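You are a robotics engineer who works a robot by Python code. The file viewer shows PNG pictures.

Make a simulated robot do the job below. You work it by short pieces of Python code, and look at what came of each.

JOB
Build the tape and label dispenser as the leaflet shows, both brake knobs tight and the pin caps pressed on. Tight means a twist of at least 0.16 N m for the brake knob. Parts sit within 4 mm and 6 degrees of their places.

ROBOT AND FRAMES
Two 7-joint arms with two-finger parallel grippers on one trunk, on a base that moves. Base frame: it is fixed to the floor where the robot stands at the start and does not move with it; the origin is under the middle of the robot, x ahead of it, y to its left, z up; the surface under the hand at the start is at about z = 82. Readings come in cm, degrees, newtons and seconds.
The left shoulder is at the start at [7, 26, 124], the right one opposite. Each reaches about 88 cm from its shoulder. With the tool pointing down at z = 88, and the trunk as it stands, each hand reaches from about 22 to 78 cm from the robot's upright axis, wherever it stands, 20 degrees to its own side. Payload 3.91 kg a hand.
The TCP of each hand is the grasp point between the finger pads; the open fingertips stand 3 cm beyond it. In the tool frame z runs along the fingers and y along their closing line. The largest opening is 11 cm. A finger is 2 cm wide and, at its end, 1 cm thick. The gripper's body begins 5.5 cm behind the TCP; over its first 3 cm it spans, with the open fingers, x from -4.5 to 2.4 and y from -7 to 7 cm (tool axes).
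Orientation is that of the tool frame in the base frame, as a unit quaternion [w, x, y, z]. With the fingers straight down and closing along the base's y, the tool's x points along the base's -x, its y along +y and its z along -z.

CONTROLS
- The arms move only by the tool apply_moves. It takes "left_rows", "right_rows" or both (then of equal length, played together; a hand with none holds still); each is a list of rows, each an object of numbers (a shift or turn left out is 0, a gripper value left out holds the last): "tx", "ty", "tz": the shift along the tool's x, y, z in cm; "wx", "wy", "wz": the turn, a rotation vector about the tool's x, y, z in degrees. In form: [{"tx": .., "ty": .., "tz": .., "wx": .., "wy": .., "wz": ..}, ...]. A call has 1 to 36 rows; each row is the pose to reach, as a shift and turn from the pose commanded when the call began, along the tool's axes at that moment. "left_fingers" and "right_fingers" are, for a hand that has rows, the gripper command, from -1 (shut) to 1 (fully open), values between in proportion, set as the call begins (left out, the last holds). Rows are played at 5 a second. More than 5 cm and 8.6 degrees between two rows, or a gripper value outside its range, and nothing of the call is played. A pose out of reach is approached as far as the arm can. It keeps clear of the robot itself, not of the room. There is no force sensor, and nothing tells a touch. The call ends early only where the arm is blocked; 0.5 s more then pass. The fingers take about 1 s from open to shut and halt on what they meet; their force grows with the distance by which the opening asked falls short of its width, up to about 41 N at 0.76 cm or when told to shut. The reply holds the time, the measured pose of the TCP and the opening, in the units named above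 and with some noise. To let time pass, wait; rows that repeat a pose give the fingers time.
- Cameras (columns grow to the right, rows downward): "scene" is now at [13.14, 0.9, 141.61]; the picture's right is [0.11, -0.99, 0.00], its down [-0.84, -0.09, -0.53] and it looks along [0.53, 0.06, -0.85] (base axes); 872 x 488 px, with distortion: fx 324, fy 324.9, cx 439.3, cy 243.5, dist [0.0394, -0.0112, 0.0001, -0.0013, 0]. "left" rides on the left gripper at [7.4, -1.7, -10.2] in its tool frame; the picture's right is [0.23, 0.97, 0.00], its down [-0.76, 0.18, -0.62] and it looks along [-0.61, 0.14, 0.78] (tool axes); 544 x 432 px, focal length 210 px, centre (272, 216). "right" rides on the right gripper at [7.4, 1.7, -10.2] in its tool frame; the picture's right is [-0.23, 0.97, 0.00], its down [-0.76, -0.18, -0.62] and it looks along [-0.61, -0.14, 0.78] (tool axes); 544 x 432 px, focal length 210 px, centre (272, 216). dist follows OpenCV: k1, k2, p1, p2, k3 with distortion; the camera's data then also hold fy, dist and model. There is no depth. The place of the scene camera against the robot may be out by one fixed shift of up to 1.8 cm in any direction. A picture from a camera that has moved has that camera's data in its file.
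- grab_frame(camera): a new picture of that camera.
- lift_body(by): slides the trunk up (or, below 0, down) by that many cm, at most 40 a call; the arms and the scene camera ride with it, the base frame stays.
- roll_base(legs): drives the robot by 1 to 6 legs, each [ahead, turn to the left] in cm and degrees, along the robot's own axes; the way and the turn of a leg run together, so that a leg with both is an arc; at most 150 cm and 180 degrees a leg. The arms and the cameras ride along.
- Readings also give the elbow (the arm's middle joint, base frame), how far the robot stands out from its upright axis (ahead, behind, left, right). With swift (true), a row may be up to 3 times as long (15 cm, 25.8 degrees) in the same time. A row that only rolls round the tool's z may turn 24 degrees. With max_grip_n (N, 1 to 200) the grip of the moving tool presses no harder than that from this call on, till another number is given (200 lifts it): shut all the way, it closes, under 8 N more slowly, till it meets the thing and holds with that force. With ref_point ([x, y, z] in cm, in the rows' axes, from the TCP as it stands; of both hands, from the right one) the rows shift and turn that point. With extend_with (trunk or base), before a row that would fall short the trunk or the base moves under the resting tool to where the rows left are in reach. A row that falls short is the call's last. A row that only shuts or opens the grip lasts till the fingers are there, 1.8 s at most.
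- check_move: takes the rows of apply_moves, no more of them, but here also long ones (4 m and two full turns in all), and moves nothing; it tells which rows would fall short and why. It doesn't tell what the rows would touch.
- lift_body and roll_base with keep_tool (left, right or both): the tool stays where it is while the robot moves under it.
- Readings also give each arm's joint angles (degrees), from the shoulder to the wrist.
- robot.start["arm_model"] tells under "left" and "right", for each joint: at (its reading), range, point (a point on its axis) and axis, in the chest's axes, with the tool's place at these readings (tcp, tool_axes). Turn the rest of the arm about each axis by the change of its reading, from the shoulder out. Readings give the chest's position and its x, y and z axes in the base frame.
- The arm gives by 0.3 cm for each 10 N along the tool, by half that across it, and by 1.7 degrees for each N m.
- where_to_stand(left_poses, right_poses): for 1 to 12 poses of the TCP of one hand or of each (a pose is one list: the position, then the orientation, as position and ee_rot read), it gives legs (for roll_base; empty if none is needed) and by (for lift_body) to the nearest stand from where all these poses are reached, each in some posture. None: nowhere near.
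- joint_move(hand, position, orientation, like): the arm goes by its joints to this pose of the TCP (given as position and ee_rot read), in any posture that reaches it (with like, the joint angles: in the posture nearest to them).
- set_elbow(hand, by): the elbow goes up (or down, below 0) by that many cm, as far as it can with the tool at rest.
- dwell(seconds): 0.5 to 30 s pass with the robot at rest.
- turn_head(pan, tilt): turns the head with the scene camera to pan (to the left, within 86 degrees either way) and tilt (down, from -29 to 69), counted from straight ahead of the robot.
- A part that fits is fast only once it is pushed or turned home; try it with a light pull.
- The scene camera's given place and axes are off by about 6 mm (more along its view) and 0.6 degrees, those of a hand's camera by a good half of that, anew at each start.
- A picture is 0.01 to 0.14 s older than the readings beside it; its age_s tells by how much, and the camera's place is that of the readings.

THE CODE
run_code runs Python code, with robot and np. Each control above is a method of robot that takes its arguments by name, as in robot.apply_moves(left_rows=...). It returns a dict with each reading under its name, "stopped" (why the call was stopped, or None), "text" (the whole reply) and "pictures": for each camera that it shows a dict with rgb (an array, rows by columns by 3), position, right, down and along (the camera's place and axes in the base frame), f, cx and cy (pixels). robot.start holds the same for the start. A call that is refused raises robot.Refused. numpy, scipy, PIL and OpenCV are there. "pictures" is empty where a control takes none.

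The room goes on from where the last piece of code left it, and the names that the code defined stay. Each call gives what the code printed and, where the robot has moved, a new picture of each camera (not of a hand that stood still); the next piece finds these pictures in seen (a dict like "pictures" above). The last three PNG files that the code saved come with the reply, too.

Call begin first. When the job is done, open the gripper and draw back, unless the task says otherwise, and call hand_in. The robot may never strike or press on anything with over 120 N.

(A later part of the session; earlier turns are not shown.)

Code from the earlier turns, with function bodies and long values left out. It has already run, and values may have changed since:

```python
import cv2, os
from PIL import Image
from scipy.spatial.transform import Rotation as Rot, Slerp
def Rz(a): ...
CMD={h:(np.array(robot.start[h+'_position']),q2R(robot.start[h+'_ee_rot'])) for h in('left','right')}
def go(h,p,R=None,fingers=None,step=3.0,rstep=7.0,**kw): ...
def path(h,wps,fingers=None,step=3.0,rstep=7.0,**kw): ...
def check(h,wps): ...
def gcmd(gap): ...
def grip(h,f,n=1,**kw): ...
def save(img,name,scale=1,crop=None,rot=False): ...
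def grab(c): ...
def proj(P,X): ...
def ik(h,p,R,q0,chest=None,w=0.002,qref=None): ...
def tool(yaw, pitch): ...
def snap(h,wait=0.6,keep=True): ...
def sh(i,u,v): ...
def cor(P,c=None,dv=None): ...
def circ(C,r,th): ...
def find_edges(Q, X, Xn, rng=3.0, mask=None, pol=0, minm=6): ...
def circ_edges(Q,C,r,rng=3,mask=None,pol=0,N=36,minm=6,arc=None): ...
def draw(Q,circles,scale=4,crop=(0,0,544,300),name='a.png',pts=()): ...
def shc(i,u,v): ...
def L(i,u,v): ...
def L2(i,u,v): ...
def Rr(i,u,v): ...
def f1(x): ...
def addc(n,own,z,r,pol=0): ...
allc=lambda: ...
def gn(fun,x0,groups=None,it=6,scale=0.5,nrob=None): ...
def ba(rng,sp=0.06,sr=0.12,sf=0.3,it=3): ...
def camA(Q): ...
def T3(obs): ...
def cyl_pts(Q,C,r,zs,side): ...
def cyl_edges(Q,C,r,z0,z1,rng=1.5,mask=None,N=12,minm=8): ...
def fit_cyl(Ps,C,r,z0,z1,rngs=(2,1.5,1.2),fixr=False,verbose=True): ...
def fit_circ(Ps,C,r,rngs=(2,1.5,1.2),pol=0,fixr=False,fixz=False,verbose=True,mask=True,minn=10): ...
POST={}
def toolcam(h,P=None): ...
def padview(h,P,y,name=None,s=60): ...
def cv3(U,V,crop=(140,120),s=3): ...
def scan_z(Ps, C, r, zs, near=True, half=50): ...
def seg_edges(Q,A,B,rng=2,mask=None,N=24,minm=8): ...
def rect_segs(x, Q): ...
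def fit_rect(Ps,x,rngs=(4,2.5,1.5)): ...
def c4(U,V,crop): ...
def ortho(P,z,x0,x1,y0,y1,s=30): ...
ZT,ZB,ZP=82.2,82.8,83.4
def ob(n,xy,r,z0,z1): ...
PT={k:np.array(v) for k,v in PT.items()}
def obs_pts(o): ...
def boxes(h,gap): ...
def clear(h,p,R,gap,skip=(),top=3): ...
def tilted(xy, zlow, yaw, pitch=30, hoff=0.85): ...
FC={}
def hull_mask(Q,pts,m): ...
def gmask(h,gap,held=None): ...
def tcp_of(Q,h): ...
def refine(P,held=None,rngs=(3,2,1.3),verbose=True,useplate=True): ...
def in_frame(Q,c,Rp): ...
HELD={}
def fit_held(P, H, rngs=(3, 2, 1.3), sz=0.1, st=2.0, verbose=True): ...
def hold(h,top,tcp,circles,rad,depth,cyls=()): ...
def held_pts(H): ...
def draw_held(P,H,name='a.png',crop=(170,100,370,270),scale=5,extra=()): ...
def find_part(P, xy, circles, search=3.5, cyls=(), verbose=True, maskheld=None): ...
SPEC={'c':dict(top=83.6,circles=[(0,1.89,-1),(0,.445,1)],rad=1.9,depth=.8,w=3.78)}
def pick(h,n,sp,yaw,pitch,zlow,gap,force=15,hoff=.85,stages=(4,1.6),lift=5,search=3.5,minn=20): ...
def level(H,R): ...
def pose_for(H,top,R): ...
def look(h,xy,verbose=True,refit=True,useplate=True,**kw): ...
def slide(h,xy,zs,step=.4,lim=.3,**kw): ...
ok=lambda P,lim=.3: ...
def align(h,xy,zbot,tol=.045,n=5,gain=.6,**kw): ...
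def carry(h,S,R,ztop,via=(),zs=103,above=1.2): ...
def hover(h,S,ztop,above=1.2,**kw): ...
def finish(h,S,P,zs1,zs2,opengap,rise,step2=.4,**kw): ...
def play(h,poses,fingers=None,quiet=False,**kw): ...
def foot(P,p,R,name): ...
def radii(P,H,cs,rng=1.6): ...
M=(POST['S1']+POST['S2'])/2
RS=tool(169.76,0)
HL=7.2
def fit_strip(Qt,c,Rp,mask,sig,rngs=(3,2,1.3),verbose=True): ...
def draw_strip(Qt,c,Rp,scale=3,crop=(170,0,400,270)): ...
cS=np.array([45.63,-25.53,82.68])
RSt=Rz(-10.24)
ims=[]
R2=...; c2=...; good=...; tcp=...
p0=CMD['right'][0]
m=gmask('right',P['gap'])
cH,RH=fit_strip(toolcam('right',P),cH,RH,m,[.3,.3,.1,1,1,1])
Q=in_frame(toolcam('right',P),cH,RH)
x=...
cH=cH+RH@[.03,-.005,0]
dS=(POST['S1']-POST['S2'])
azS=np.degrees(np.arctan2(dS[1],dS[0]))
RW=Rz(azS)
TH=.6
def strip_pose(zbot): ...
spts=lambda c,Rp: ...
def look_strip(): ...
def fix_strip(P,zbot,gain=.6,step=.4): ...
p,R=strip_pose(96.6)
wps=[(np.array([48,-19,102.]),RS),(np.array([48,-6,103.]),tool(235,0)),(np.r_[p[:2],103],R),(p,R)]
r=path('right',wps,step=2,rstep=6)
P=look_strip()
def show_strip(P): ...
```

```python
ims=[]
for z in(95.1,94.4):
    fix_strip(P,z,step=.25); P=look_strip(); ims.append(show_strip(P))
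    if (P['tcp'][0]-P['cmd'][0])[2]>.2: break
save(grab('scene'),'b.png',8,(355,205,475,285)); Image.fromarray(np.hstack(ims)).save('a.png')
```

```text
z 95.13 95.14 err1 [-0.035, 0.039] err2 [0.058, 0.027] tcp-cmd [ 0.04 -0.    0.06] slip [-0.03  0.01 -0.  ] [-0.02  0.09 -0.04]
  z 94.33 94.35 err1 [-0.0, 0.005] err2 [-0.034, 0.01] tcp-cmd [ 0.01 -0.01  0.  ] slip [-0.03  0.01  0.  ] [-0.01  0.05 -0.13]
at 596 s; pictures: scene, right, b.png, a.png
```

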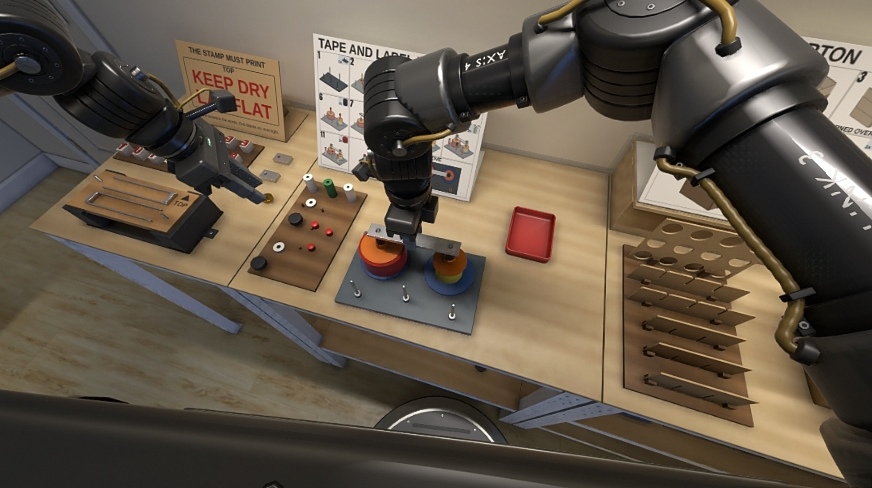

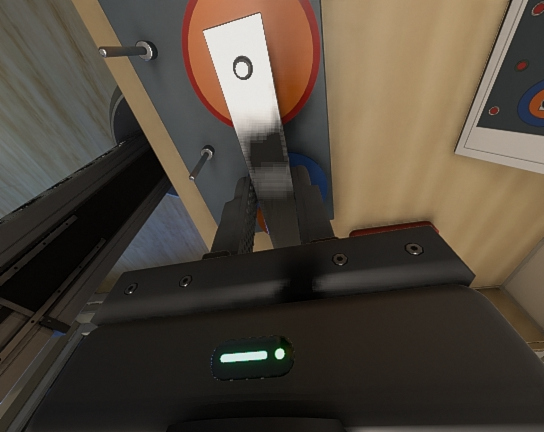

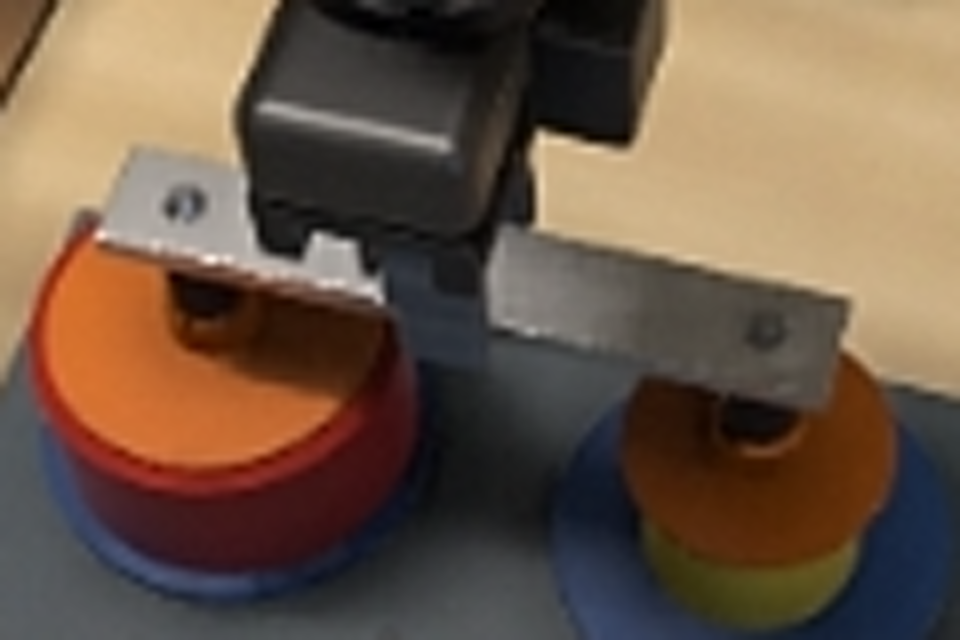

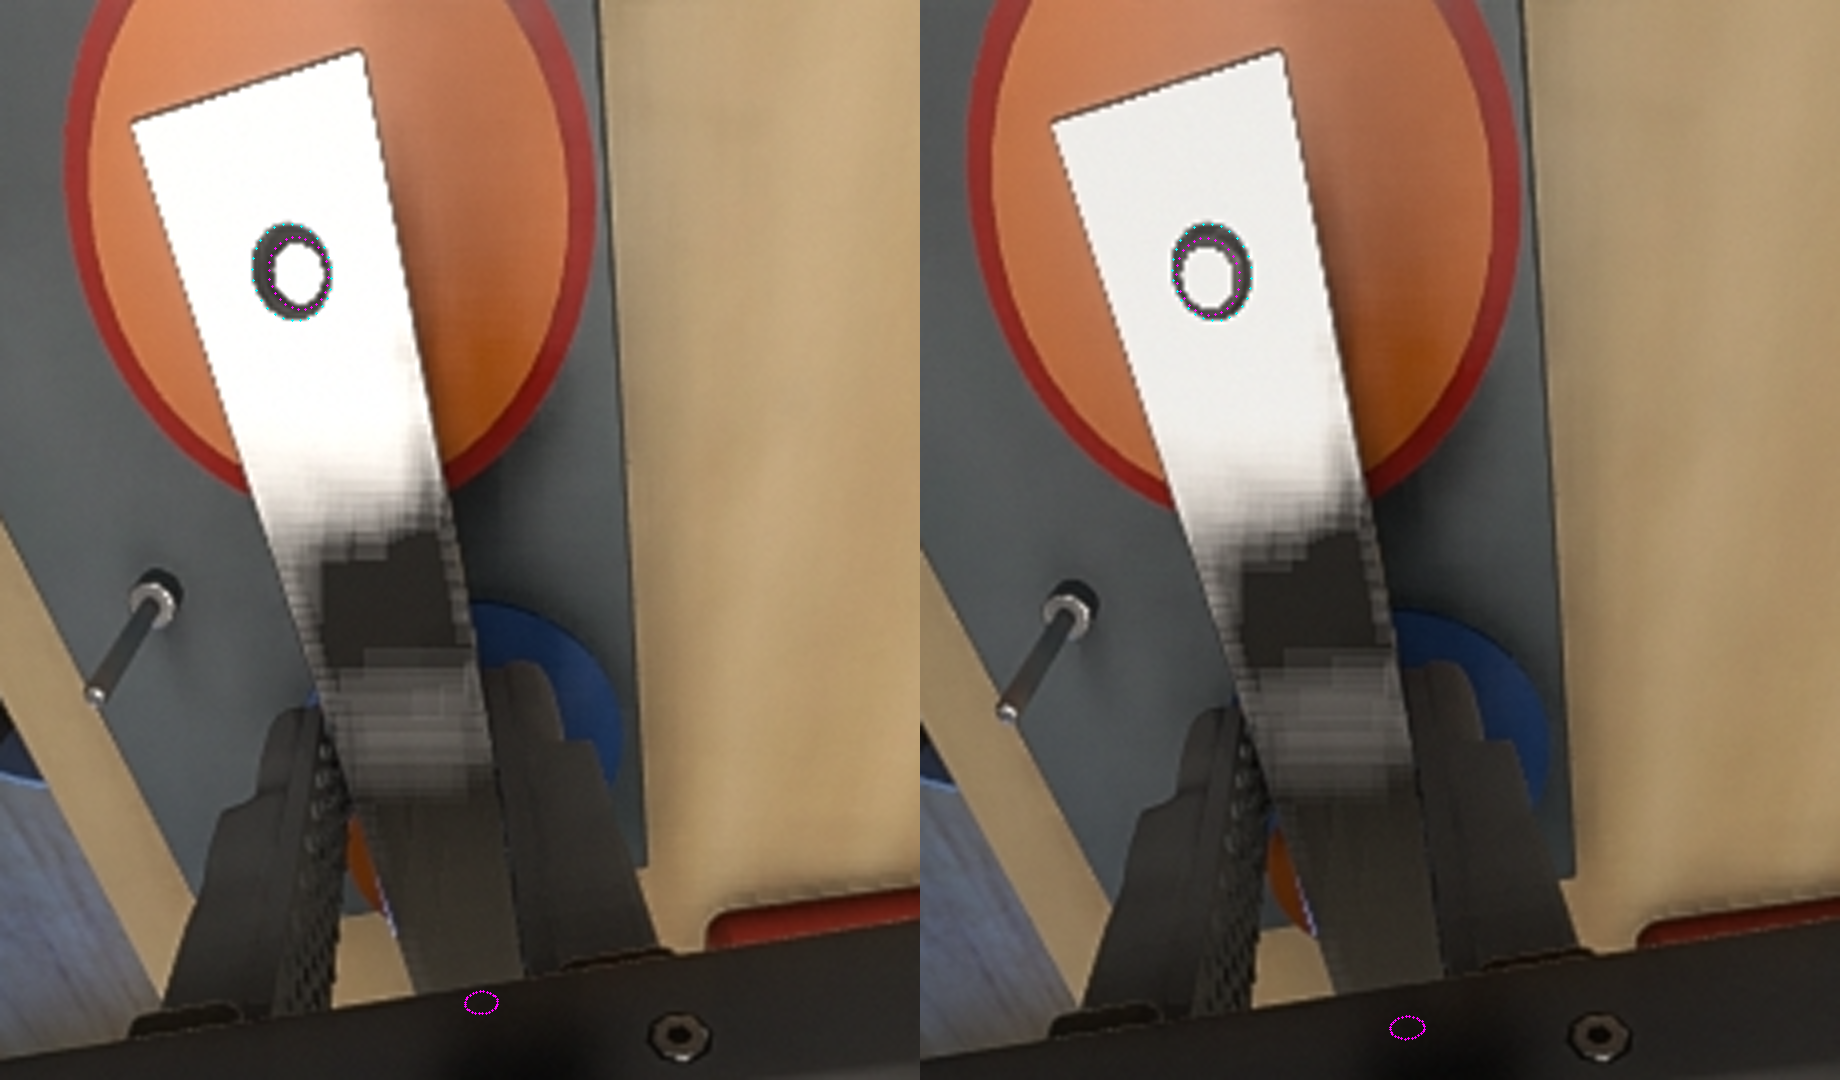

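```python
for z in(93.6,93.12):
    fix_strip(P,z,step=.25); P=look_strip()
    if (P['tcp'][0]-P['cmd'][0])[2]>.25: raise RuntimeError('resist')
grip('right',gcmd(4.2),n=3)
go('right',CMD['right'][0]+[0,0,7],step=1.5)
for i,s in enumerate(np.linspace(-7.8,7.8,14)): ob('strip%d'%i,M[:2]+s*RW[:2,0],1.5,93.0,93.65)
path('right',[(np.array([52,0,105.]),tool(265,30)),(np.array([50,-6,101.]),tool(262,55))],fingers=1,step=2.5)
Pa=snap('right',keep=False); refine(Pa)
path('right',[(np.array([56,-2,102.]),tool(300,45))],step=2.5)
Pb=snap('right',keep=False); refine(Pb)
for PP in(Pa,Pb): print(fit_strip(cor(PP),np.r_[M[:2],93.63],RW,gmask('right',11),[.05,.05,.5,.2,.5,.3])[0])
Image.fromarray(np.vstack([cv2.resize(PP['rgb'][10:220,110:440],None,fx=3.5,fy=3.5,interpolation=cv2.INTER_CUBIC) for PP in(Pa,Pb)])).save('a.png')
path('right',[(np.array([52,-12,104.]),tool(250,30)),(np.array([48,-24,104.]),tool(215,15))],step=2.5);
```

```text
z 93.62 93.64 err1 [0.014, -0.014] err2 [-0.023, -0.008] tcp-cmd [ 0.02 -0.02  0.03] slip [-0.03  0.01  0.  ] [-0.01  0.05 -0.12]
  z 93.21 93.19 err1 [-0.011, 0.024] err2 [-0.013, 0.025] tcp-cmd [0.01 0.   0.11] slip [-0.03  0.02  0.  ] [-0.    0.06 -0.16]
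right pos [45.71  9.18 96.06] err [-0.06  0.05 -0.08] roterr [-0.15  0.12 -0.14] gap 4.21 t 600.7
right pos [ 45.46   9.3  103.23] err [-0.31  0.17  0.09] roterr [-0.16 -0.04 -0.14] gap 4.21 t 602.1
right pos [ 50.02  -5.91 101.15] err [0.02 0.09 0.15] roterr [-0.05 -0.01  0.13] gap 10.98 t 604.6
refine med 0.18 {'w1': 48, 'w2': 48, 'wr2': 48, 'g': 13, 'b2': 21, 'oS': 21, 'oL': 16, 'P1': 29, 'P2': 29, 'pl0': 26, 'pl1': 8, 'pl2': 14} tcp-cmd [0.075, -0.082, -0.008] rot [0.02 0.1  0.25] dv [ 0.1  -0.09  0.05  0.04  0.12 -0.05]
right pos [ 55.89  -2.01 102.05] err [-0.11 -0.01  0.05] roterr [ 0.   -0.1   0.23] gap 10.98 t 606.8
refine med 0.12 {'wr2': 48, 'b2': 17, 'oS': 21, 'oL': 17, 'P1': 27, 'P2': 29, 'P3': 31, 'pl0': 27, 'pl1': 9, 'pl2': 25, 'pl3': 18} tcp-cmd [0.037, -0.018, -0.058] rot [ 0.07 -0.11  0.16] dv [ 0.13  0.11 -0.02 -0.1   0.22 -0.07]
strip med 0.16 [50, 16, 9, 10, 17, 30] delta [-0.025, 0.031, 0.218, 0.001, -0.124, -0.187]
[45.74  9.1  93.85]
strip med 0.12 [50, 50, 6, 10, 26, 28] delta [0.002, -0.001, 0.234, 0.023, 0.056, 0.077]
[45.77  9.13 93.86]
right pos [ 48.06 -23.97 104.06] err [0.06 0.03 0.06] roterr [-0.14  0.02 -0.15] gap 10.98 t 610.7
at 611 s; pictures: scene, right, a.png
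```

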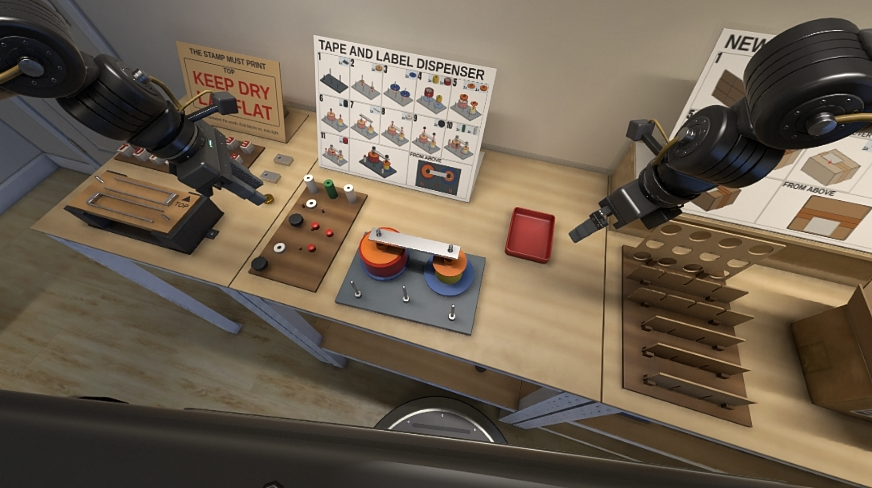

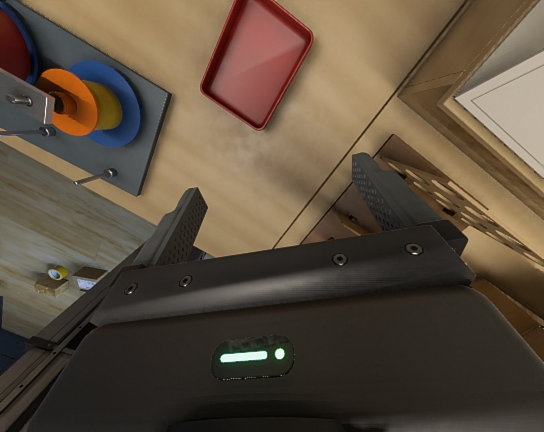

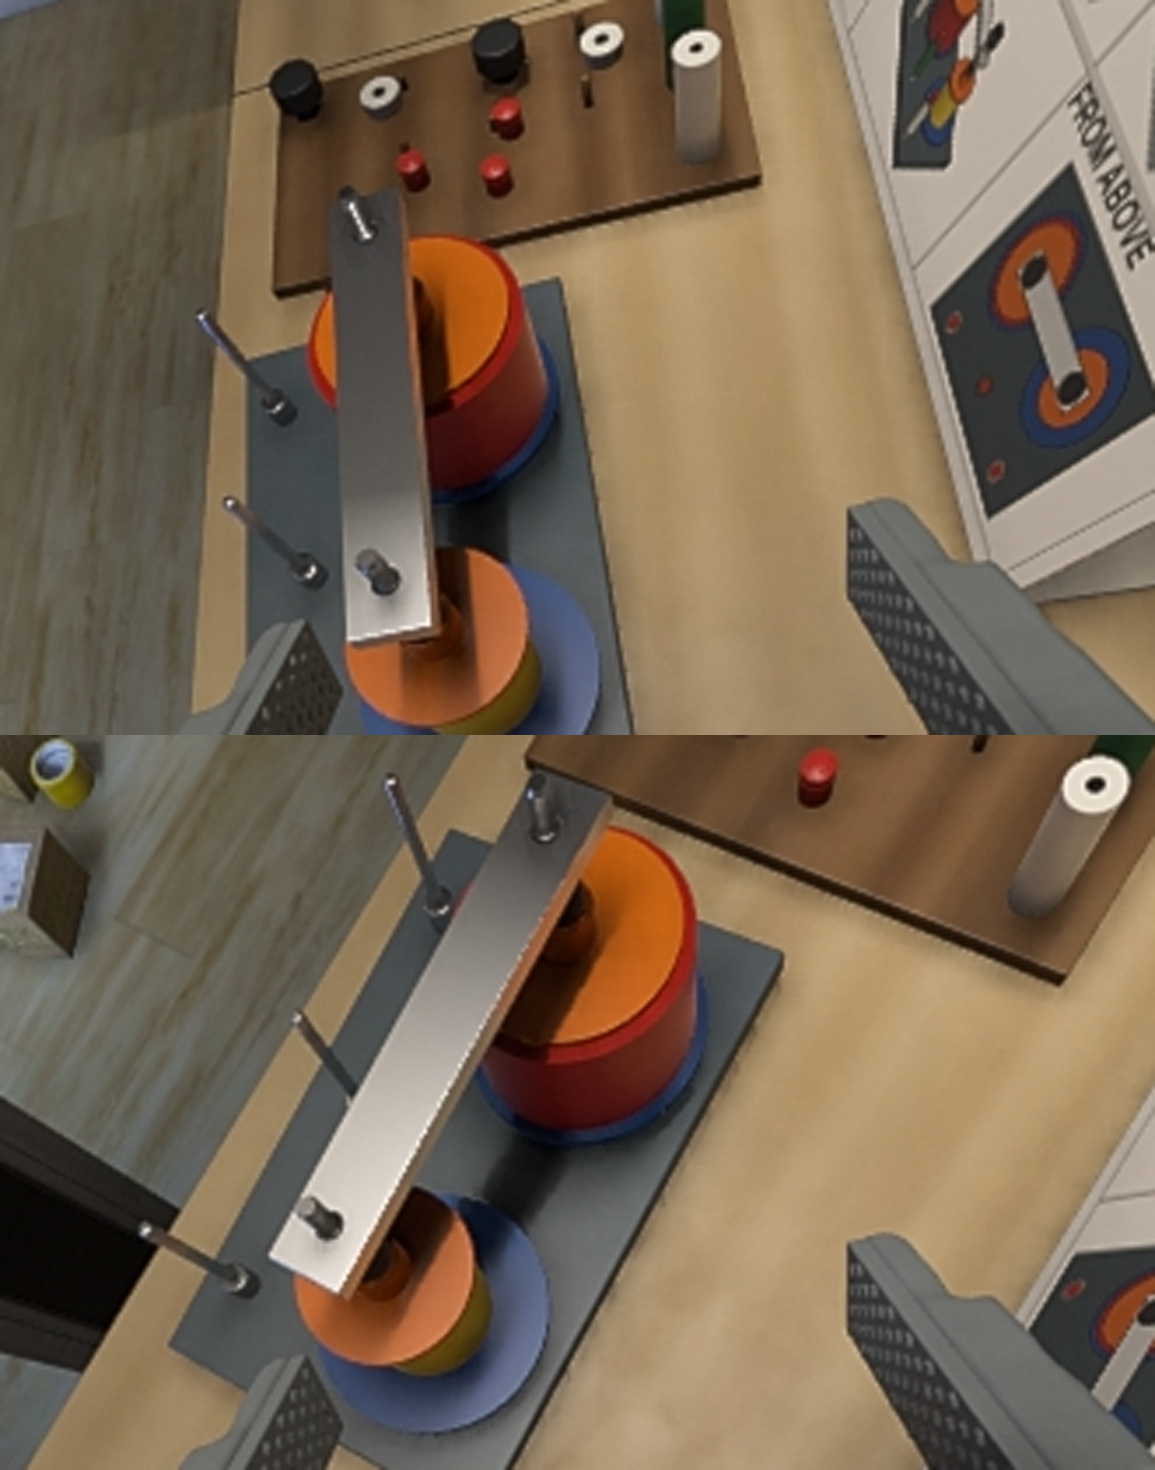

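```python
for i,s in enumerate(np.linspace(-7.8,7.8,14)): ob('strip%d'%i,M[:2]+s*RW[:2,0],1.5,93.0,93.86)
for n in('w2','w1'):
    for yaw in range(70,251,15):
        p,R=tilted(PT[n],ZB+.1,yaw); q,e=ik('left',p,R,[80,40,-100,100,-50,-10,np.clip(yaw-210,-160,160)]); print(n,yaw,q.round(0),round(e,2),clear('left',p,R,3.5,skip=[n],top=2))
```

```text
w2 70 [  84.   51. -126.   76.  -45.   35. -171.] 0.0 [(0.51, 'peg2', 'tip'), (0.75, 'k2', 'finger')]
w2 85 [  77.   59. -113.   81.  -46.   27. -160.] 0.0 [(0.14, 'peg2', 'tip'), (0.43, 'k2', 'finger')]
w2 100 [  68.   64.  -99.   87.  -44.   17. -147.] 0.0 [(-0.12, 'peg2', 'tip'), (0.46, 'k2', 'finger')]
w2 115 [  57.   68.  -86.   94.  -42.    8. -134.] 0.0 [(-0.17, 'peg2', 'tip'), (1.0, 'k2', 'finger')]
w2 130 [  47.   70.  -76.  100.  -39.   -3. -121.] 0.0 [(-0.1, 'peg2', 'tip'), (1.64, 'k2', 'finger')]
w2 145 [  39.   71.  -68.  105.  -36.  -15. -108.] 0.0 [(0.07, 'peg2', 'tip'), (1.38, 'peg4', 'tip')]
w2 160 [ 33.  69. -63. 110. -36. -27. -94.] 0.0 [(0.38, 'peg2', 'tip'), (1.2, 'peg4', 'tip')]
w2 175 [ 33.  67. -62. 113. -39. -39. -78.] 0.0 [(0.75, 'peg2', 'tip'), (1.29, 'peg4', 'tip')]
w2 190 [ 41.  64. -70. 114. -46. -49. -56.] 0.0 [(1.16, 'peg2', 'tip'), (1.17, 'k2', 'finger')]
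w2 205 [ 59.  59. -91. 114. -57. -54. -23.] 0.0 [(0.52, 'k2', 'finger'), (1.42, 'peg4', 'tip')]
w2 220 [  76.   49. -114.  112.  -67.  -50.   14.] 0.0 [(0.43, 'k2', 'finger'), (1.1, 'peg2', 'tip')]
w2 235 [  84.   39. -127.  108.  -71.  -41.   40.] 0.0 [(0.61, 'k2', 'finger'), (0.71, 'peg2', 'tip')]
w2 250 [  87.   32. -133.  103.  -72.  -31.   57.] 0.0 [(0.34, 'peg2', 'tip'), (0.83, 'k2', 'tip')]
w1 70 [  81.   27. -145.   39.  -23.   64. -155.] 0.0 [(-0.48, 'wr1', 'finger'), (0.26, 'peg0', 'tip')]
w1 85 [  81.   34. -130.   48.  -34.   50. -152.] 0.0 [(0.0, 'wr1', 'finger'), (0.74, 'peg0', 'tip')]
w1 100 [  78.   42. -114.   57.  -40.   34. -144.] 0.0 [(0.18, 'wr1', 'finger'), (0.75, 'k1', 'finger')]
w1 115 [  72.   48. -101.   67.  -41.   19. -132.] 0.0 [(0.37, 'wr1', 'finger'), (0.49, 'peg1', 'tip')]
w1 130 [  65.   52.  -90.   75.  -41.    6. -120.] 0.0 [(0.34, 'wr1', 'tip'), (0.45, 'peg1', 'tip')]
w1 145 [  59.   54.  -81.   82.  -41.   -8. -107.] 0.0 [(0.67, 'peg1', 'tip'), (0.69, 'wr1', 'tip')]
w1 160 [ 55.  53. -76.  87. -42. -20. -93.] 0.0 [(0.34, 'peg0', 'tip'), (0.64, 'peg1', 'tip')]
w1 175 [ 54.  52. -74.  89. -45. -32. -77.] 0.0 [(-0.09, 'peg0', 'tip'), (0.61, 'peg1', 'tip')]
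w1 190 [ 57.  49. -77.  90. -50. -41. -58.] 0.0 [(-0.44, 'peg0', 'tip'), (1.11, 'peg1', 'tip')]
w1 205 [ 64.  44. -87.  88. -57. -44. -33.] 0.0 [(-0.55, 'peg0', 'tip'), (1.32, 'g', 'finger')]
w1 220 [  73.   37. -102.   84.  -64.  -41.   -5.] 0.0 [(-0.52, 'peg0', 'tip'), (0.81, 'k1', 'finger')]
w1 235 [  79.   29. -113.   78.  -68.  -32.   17.] 0.0 [(-0.32, 'peg0', 'tip'), (0.75, 'wr1', 'tip')]
w1 250 [  82.   22. -121.   69.  -71.  -22.   33.] 0.0 [(0.01, 'peg0', 'tip'), (0.32, 'wr1', 'tip')]
at 611 s; pictures: none, as the robot has not moved
```

```python
SPEC['w']=dict(top=83.6,circles=[(0,1.2,-1),(0,.445,1)],rad=1.25,depth=.9,w=2.2)
p,R=tilted(PT['w2'],ZB+.1,188); print(clear('left',p,R,2.1,skip=['w2']))
wps=[(np.r_[p[:2],98],tool(160,30)),(p+[0,0,7],R)]; check('left',wps+[(p,R)])
path('left',wps,fingers=gcmd(3.6),step=2.5)
P=pick('left','w2',SPEC['w'],188,30,ZB+.1,3.6,force=15,lift=6,stages=(4,1.6),search=2.5)
```

```text
[(0.49, 'peg2', 'tip'), (1.28, 'k2', 'finger'), (2.03, 'peg4', 'tip')]
every row is in reach
left pos [46.49 40.49 92.88] err [ 0.05 -0.05 -0.12] roterr [-0.17  0.13  0.15] gap 3.61 t 613.5
part at [47.27, 40.645] n 72 med 0.18
 h 4 off [ 0.05  0.01 -0.12] moved [-0.01 -0.01]
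part at [47.254, 40.65] n 72 med 0.19
 h 1.6 off [ 0.12  0.1  -0.05] moved [-0.02  0.  ]
part at [47.254, 40.647] n 72 med 0.19
 h 0 off [ 0.05  0.08 -0.03] moved [-0. -0.]
left pos [46.32 40.51 85.9 ] err [ 0.02  0.08 -0.15] roterr [-0.15  0.24  0.04] gap 2.24 t 620.0
gap 2.24
gap 2.24
held: med 0.23 [30, 32] shift [-0.042, -0.005, -0.033] tilt [-0.08 -0.1 ] c [-0.462, -0.001, 2.559]
at 623 s; pictures: scene, left, a.png
```

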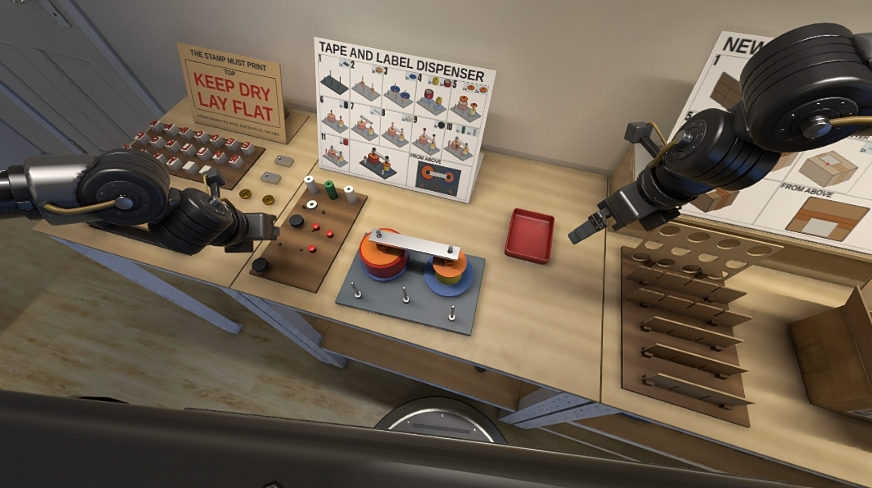

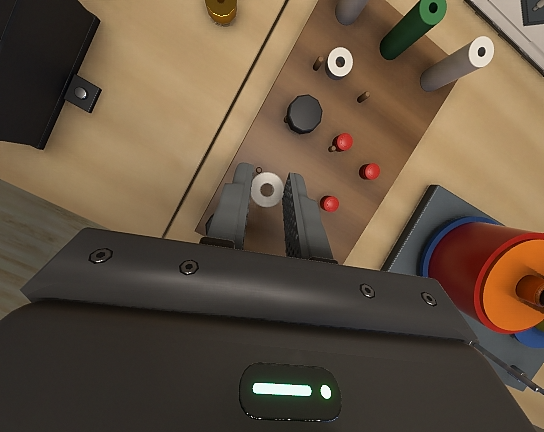

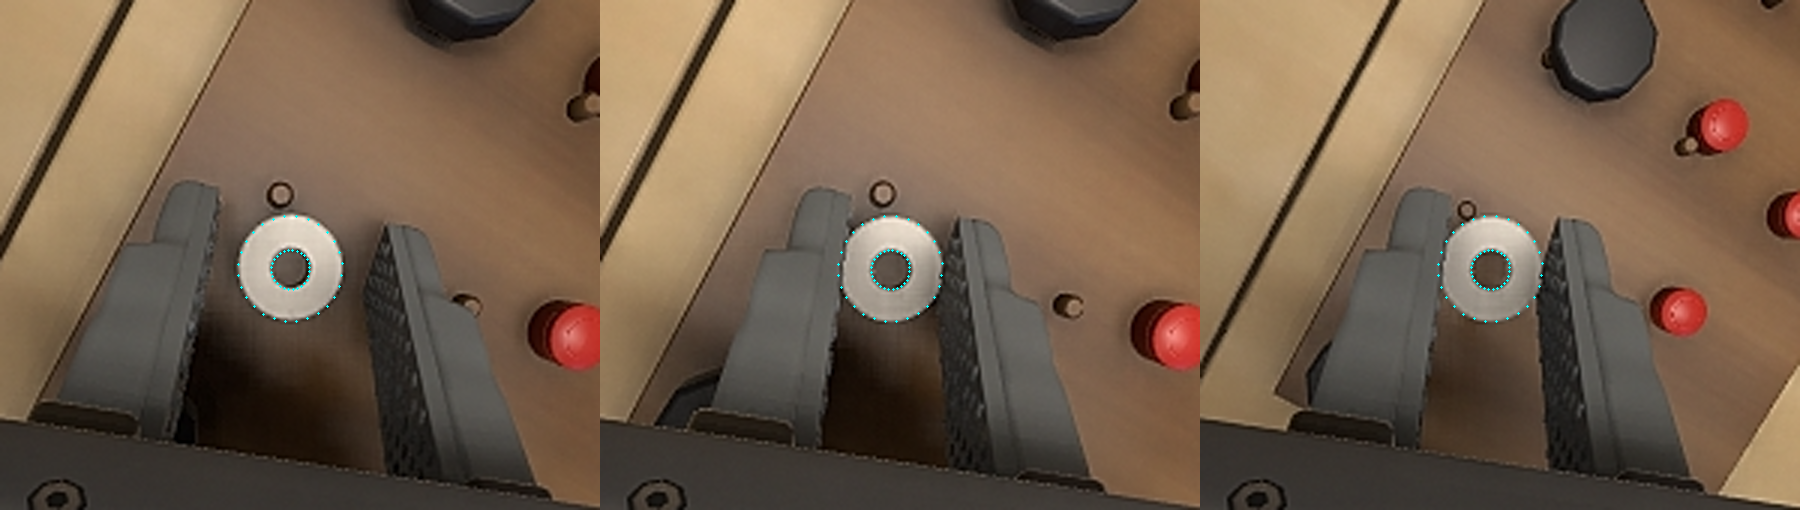

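```python
S=POST['S2']
go('left',[50,34,102],tool(160,30),step=2.5)
carry('left',S,tool(90,30),95.4,via=[((50,18),tool(120,30))],zs=103)
P=hover('left',S,95.4,st=.5)
```

```text
left pos [ 50.03  34.05 101.92] err [ 0.03  0.05 -0.08] roterr [ 0.09 -0.15 -0.  ] gap 2.24 t 624.7
left pos [44.71  2.81 99.82] err [-0.08 -0.06 -0.13] roterr [-0.02  0.17  0.06] gap 2.24 t 628.7
[83.4, 24.9, -97.7, 113.0, -52.6, -7.2, -96.6]
  bottom z 96.46 xy err [0.054, 0.045] tilt [0.06 0.17] slip [-0.01  0.   -0.02] tcp-cmd [ 0.05  0.04 -0.12] gap 2.24
  bottom z 95.67 xy err [0.05, 0.013] tilt [0.09 0.06] slip [ 0.07 -0.02 -0.02] tcp-cmd [ 0.09  0.09 -0.06] gap 2.24
  bottom z 95.76 xy err [0.084, 0.005] tilt [0.15 0.07] slip [ 0.07 -0.02 -0.02] tcp-cmd [ 0.15  0.09 -0.02] gap 2.24
  bottom z 95.79 xy err [0.033, 0.034] tilt [0.08 0.08] slip [0.02 0.02 0.01] tcp-cmd [ 0.11  0.07 -0.02] gap 2.24
  bottom z 95.78 xy err [0.01, 0.035] tilt [0.07 0.09] slip [ 0.02 -0.02 -0.  ] tcp-cmd [0.13 0.09 0.01] gap 2.24
at 634 s; pictures: scene, left, a.png
```

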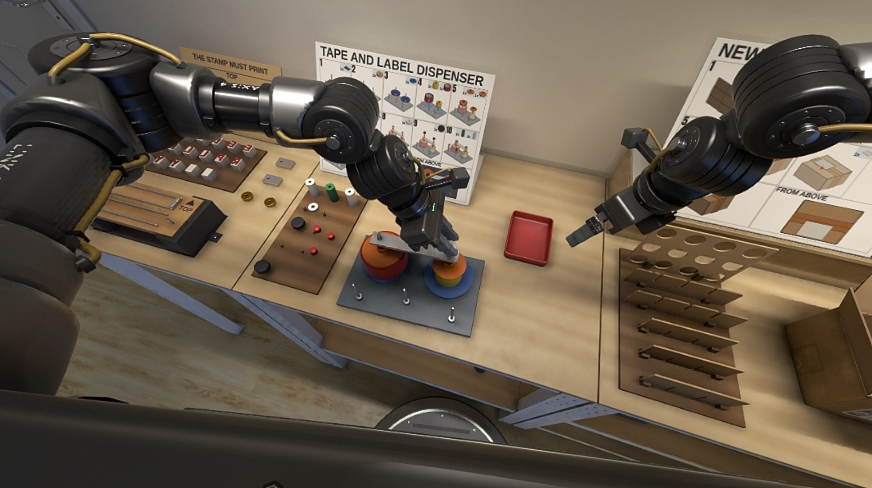

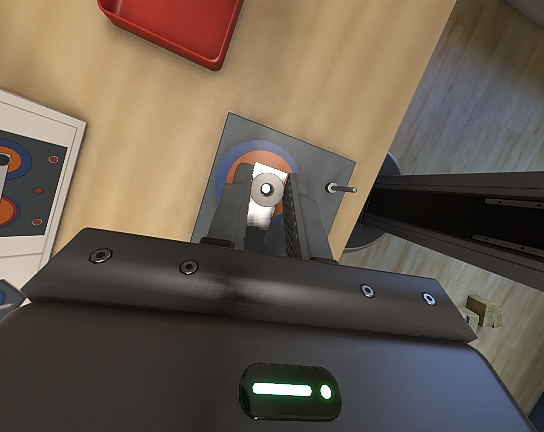

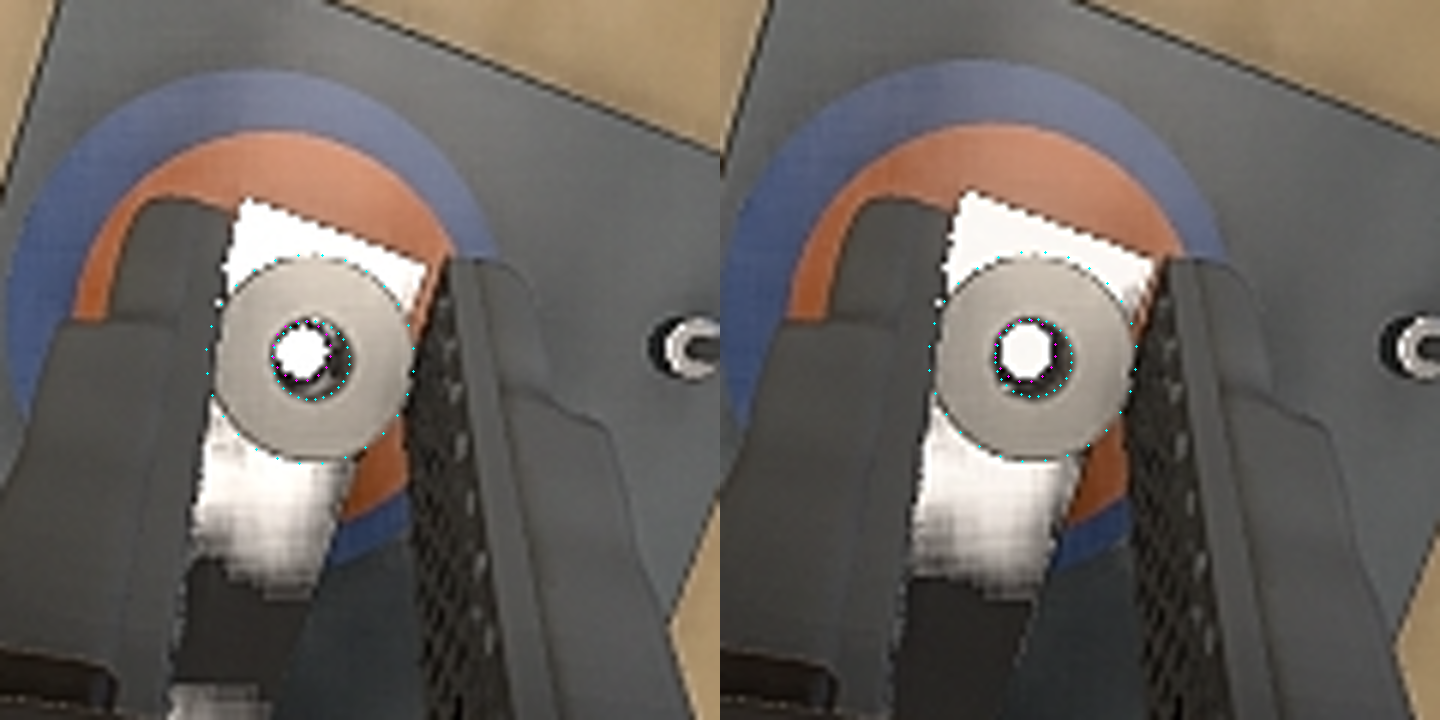

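```python
HELD['left']['circles']=[(0,1.19,0),(0,.46,1)]
P=look('left',S,st=.5,rngs=(1.6,1.2))
done,P=finish('left',S,P,[95.0,94.4,93.98],[],3.6,6,st=.5,rngs=(1.6,1.2))
if done:
    ob('w2',S,1.2,93.86,94.8); FC.pop('w2',None)
    p,R=tilted(PT['w1'],ZB+.1,147); print(clear('left',p,R,2.1,skip=['w1']),clear('left',p,R,3.5,skip=['w1']))
```

```text
bottom z 95.81 xy err [0.019, 0.061] tilt [0.07 0.09] slip [ 0.   -0.01  0.03] tcp-cmd [0.13 0.1  0.01] gap 2.24
  bottom z 94.92 xy err [-0.034, 0.036] tilt [0.15 0.18] slip [ 0.   -0.01  0.04] tcp-cmd [ 0.1   0.12 -0.08] gap 2.24
  bottom z 94.42 xy err [-0.0, -0.015] tilt [0.09 0.06] slip [-0.   -0.01  0.04] tcp-cmd [ 0.1   0.08 -0.02] gap 2.24
  bottom z 94.05 xy err [-0.064, -0.031] tilt [0.06 0.09] slip [-0.   -0.01  0.04] tcp-cmd [0.04 0.06 0.06] gap 2.24
left pos [44.75  2.82 97.34] err [0.05 0.04 0.04] roterr [-0.02  0.17  0.06] gap 3.53 t 640.0
left pos [ 44.65   2.89 103.38] err [-0.05  0.11  0.08] roterr [0.06 0.1  0.08] gap 3.53 t 641.3
refine med 0.12 {'b2': 11, 'oS': 17, 'P3': 32, 'pl0': 8, 'pl3': 29} tcp-cmd [0.043, 0.123, -0.034] rot [-0.1   0.05 -0.04] dv [ 0.03 -0.   -0.02  0.01  0.02 -0.01]
[(0.48, 'peg0', 'tip'), (1.01, 'wr1', 'tip'), (1.38, 'peg1', 'tip')] [(0.68, 'peg1', 'tip'), (0.75, 'peg0', 'tip'), (0.78, 'wr1', 'tip')]
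at 642 s; pictures: scene, left, a.png
```

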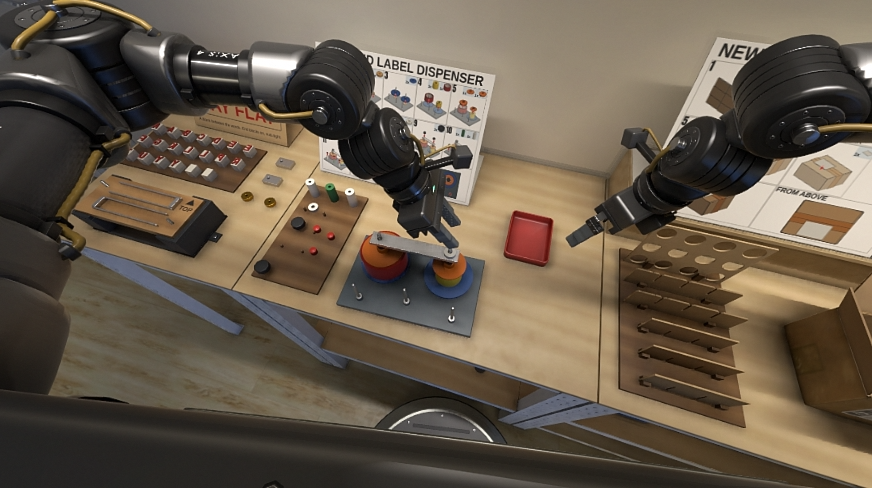

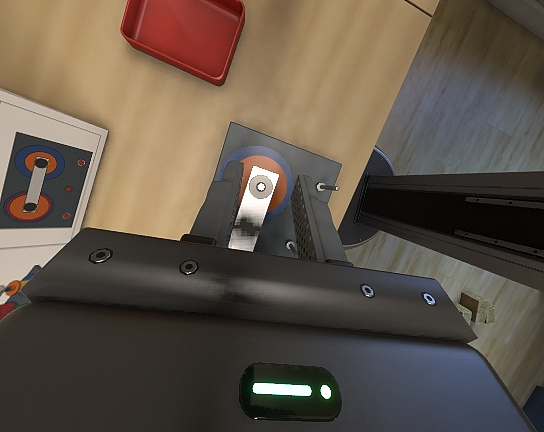

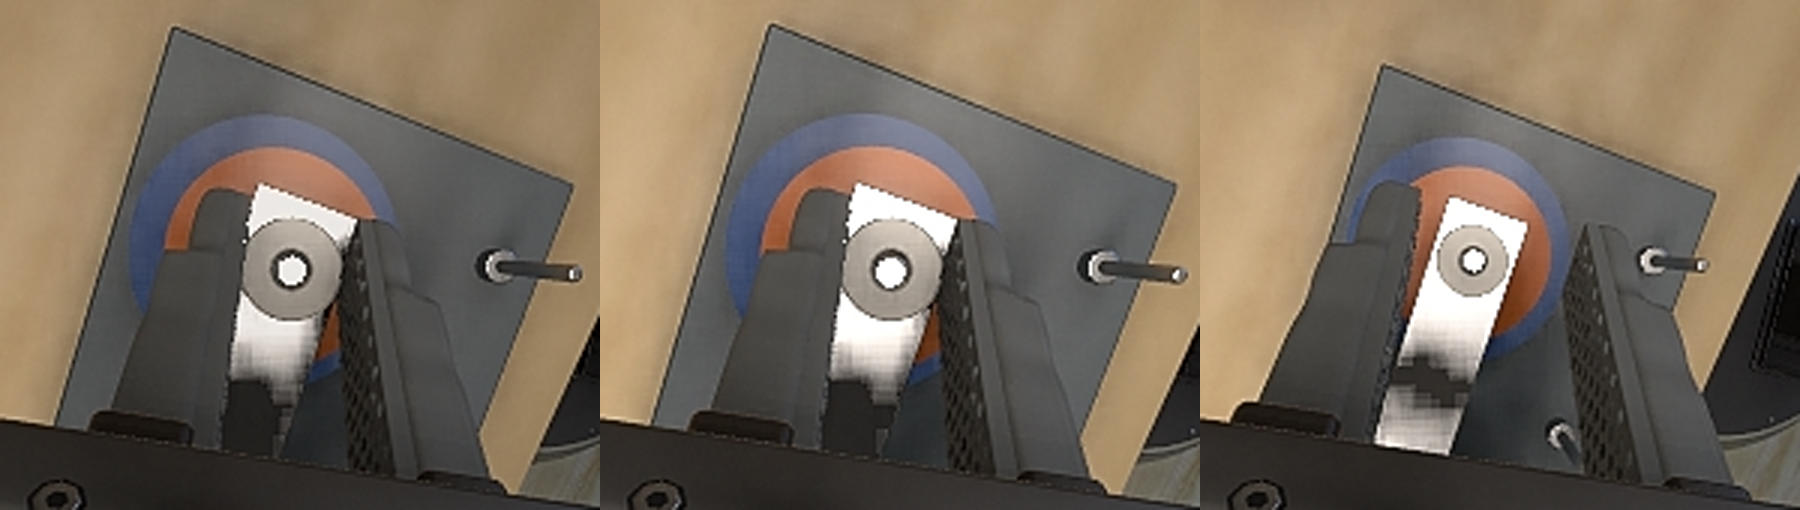

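```python
wps=[(np.r_[52,20,103],tool(115,30)),(np.r_[p[:2],100],R),(p+[0,0,7],R)]
path('left',wps,step=2.5)
P=pick('left','w1',SPEC['w'],147,30,ZB+.1,3.5,force=15,lift=8,stages=(5.5,1.8),search=2.5)
if P is not None:
    os.replace('a.png','b.png'); S=POST['S1']
    HELD['left']['circles']=[(0,1.19,0),(0,.46,1)]
    carry('left',S,tool(90,30),95.4,zs=103)
    P=hover('left',S,95.4,st=.5,rngs=(1.6,1.2))
```

```text
left pos [59.72 38.01 92.82] err [ 0.01  0.05 -0.18] roterr [ 0.06  0.11 -0.31] gap 3.53 t 646.1
part at [60.414, 37.494] n 72 med 0.15
 h 5.5 off [ 0.01  0.04 -0.  ] moved [-0. -0.]
part at [60.404, 37.491] n 72 med 0.20
 h 1.8 off [ 0.09  0.02 -0.04] moved [-0.01 -0.  ]
part at [60.405, 37.491] n 72 med 0.22
 h 0 off [ 0.07  0.04 -0.06] moved [0. 0.]
left pos [59.71 38.01 85.94] err [ 0.11  0.07 -0.1 ] roterr [ 0.16  0.08 -0.28] gap 2.27 t 652.8
gap 2.27
gap 2.27
held: med 0.42 [30, 32] shift [0.041, -0.012, -0.084] tilt [-0.05 -0.35] c [-0.424, -0.012, 2.6]
left pos [46.69 17.31 99.96] err [-0.05  0.15 -0.01] roterr [-0.24 -0.12  0.1 ] gap 2.27 t 659.9
[85.4, 45.5, -97.8, 114.8, -53.5, 3.5, -112.0]
  bottom z 96.57 xy err [0.053, 0.144] tilt [-0.19  0.25] slip [-0.03 -0.01  0.02] tcp-cmd [ 0.06  0.14 -0.05] gap 2.27
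  bottom z 96.52 xy err [0.103, 0.046] tilt [-0.1   0.26] slip [-0.02 -0.    0.  ] tcp-cmd [ 0.14  0.13 -0.11] gap 2.27
  bottom z 95.69 xy err [0.023, 0.041] tilt [-0.1  0.3] slip [-0.02 -0.    0.01] tcp-cmd [ 0.06  0.13 -0.09] gap 2.27
  bottom z 95.69 xy err [0.023, 0.047] tilt [-0.1  0.3] slip [-0.02 -0.01  0.  ] tcp-cmd [ 0.08  0.16 -0.12] gap 2.27
  bottom z 95.77 xy err [0.041, 0.036] tilt [-0.08  0.28] slip [-0.02 -0.01  0.  ] tcp-cmd [ 0.11  0.18 -0.08] gap 2.27
  bottom z 95.79 xy err [-0.025, -0.082] tilt [-0.1   0.25] slip [-0.02 -0.    0.01] tcp-cmd [ 0.06  0.08 -0.05] gap 2.27
  bottom z 95.80 xy err [-0.036, 0.017] tilt [-0.17  0.22] slip [-0.02  0.    0.01] tcp-cmd [ 0.03  0.13 -0.02] gap 2.27
at 667 s; pictures: scene, left, b.png, a.png
```

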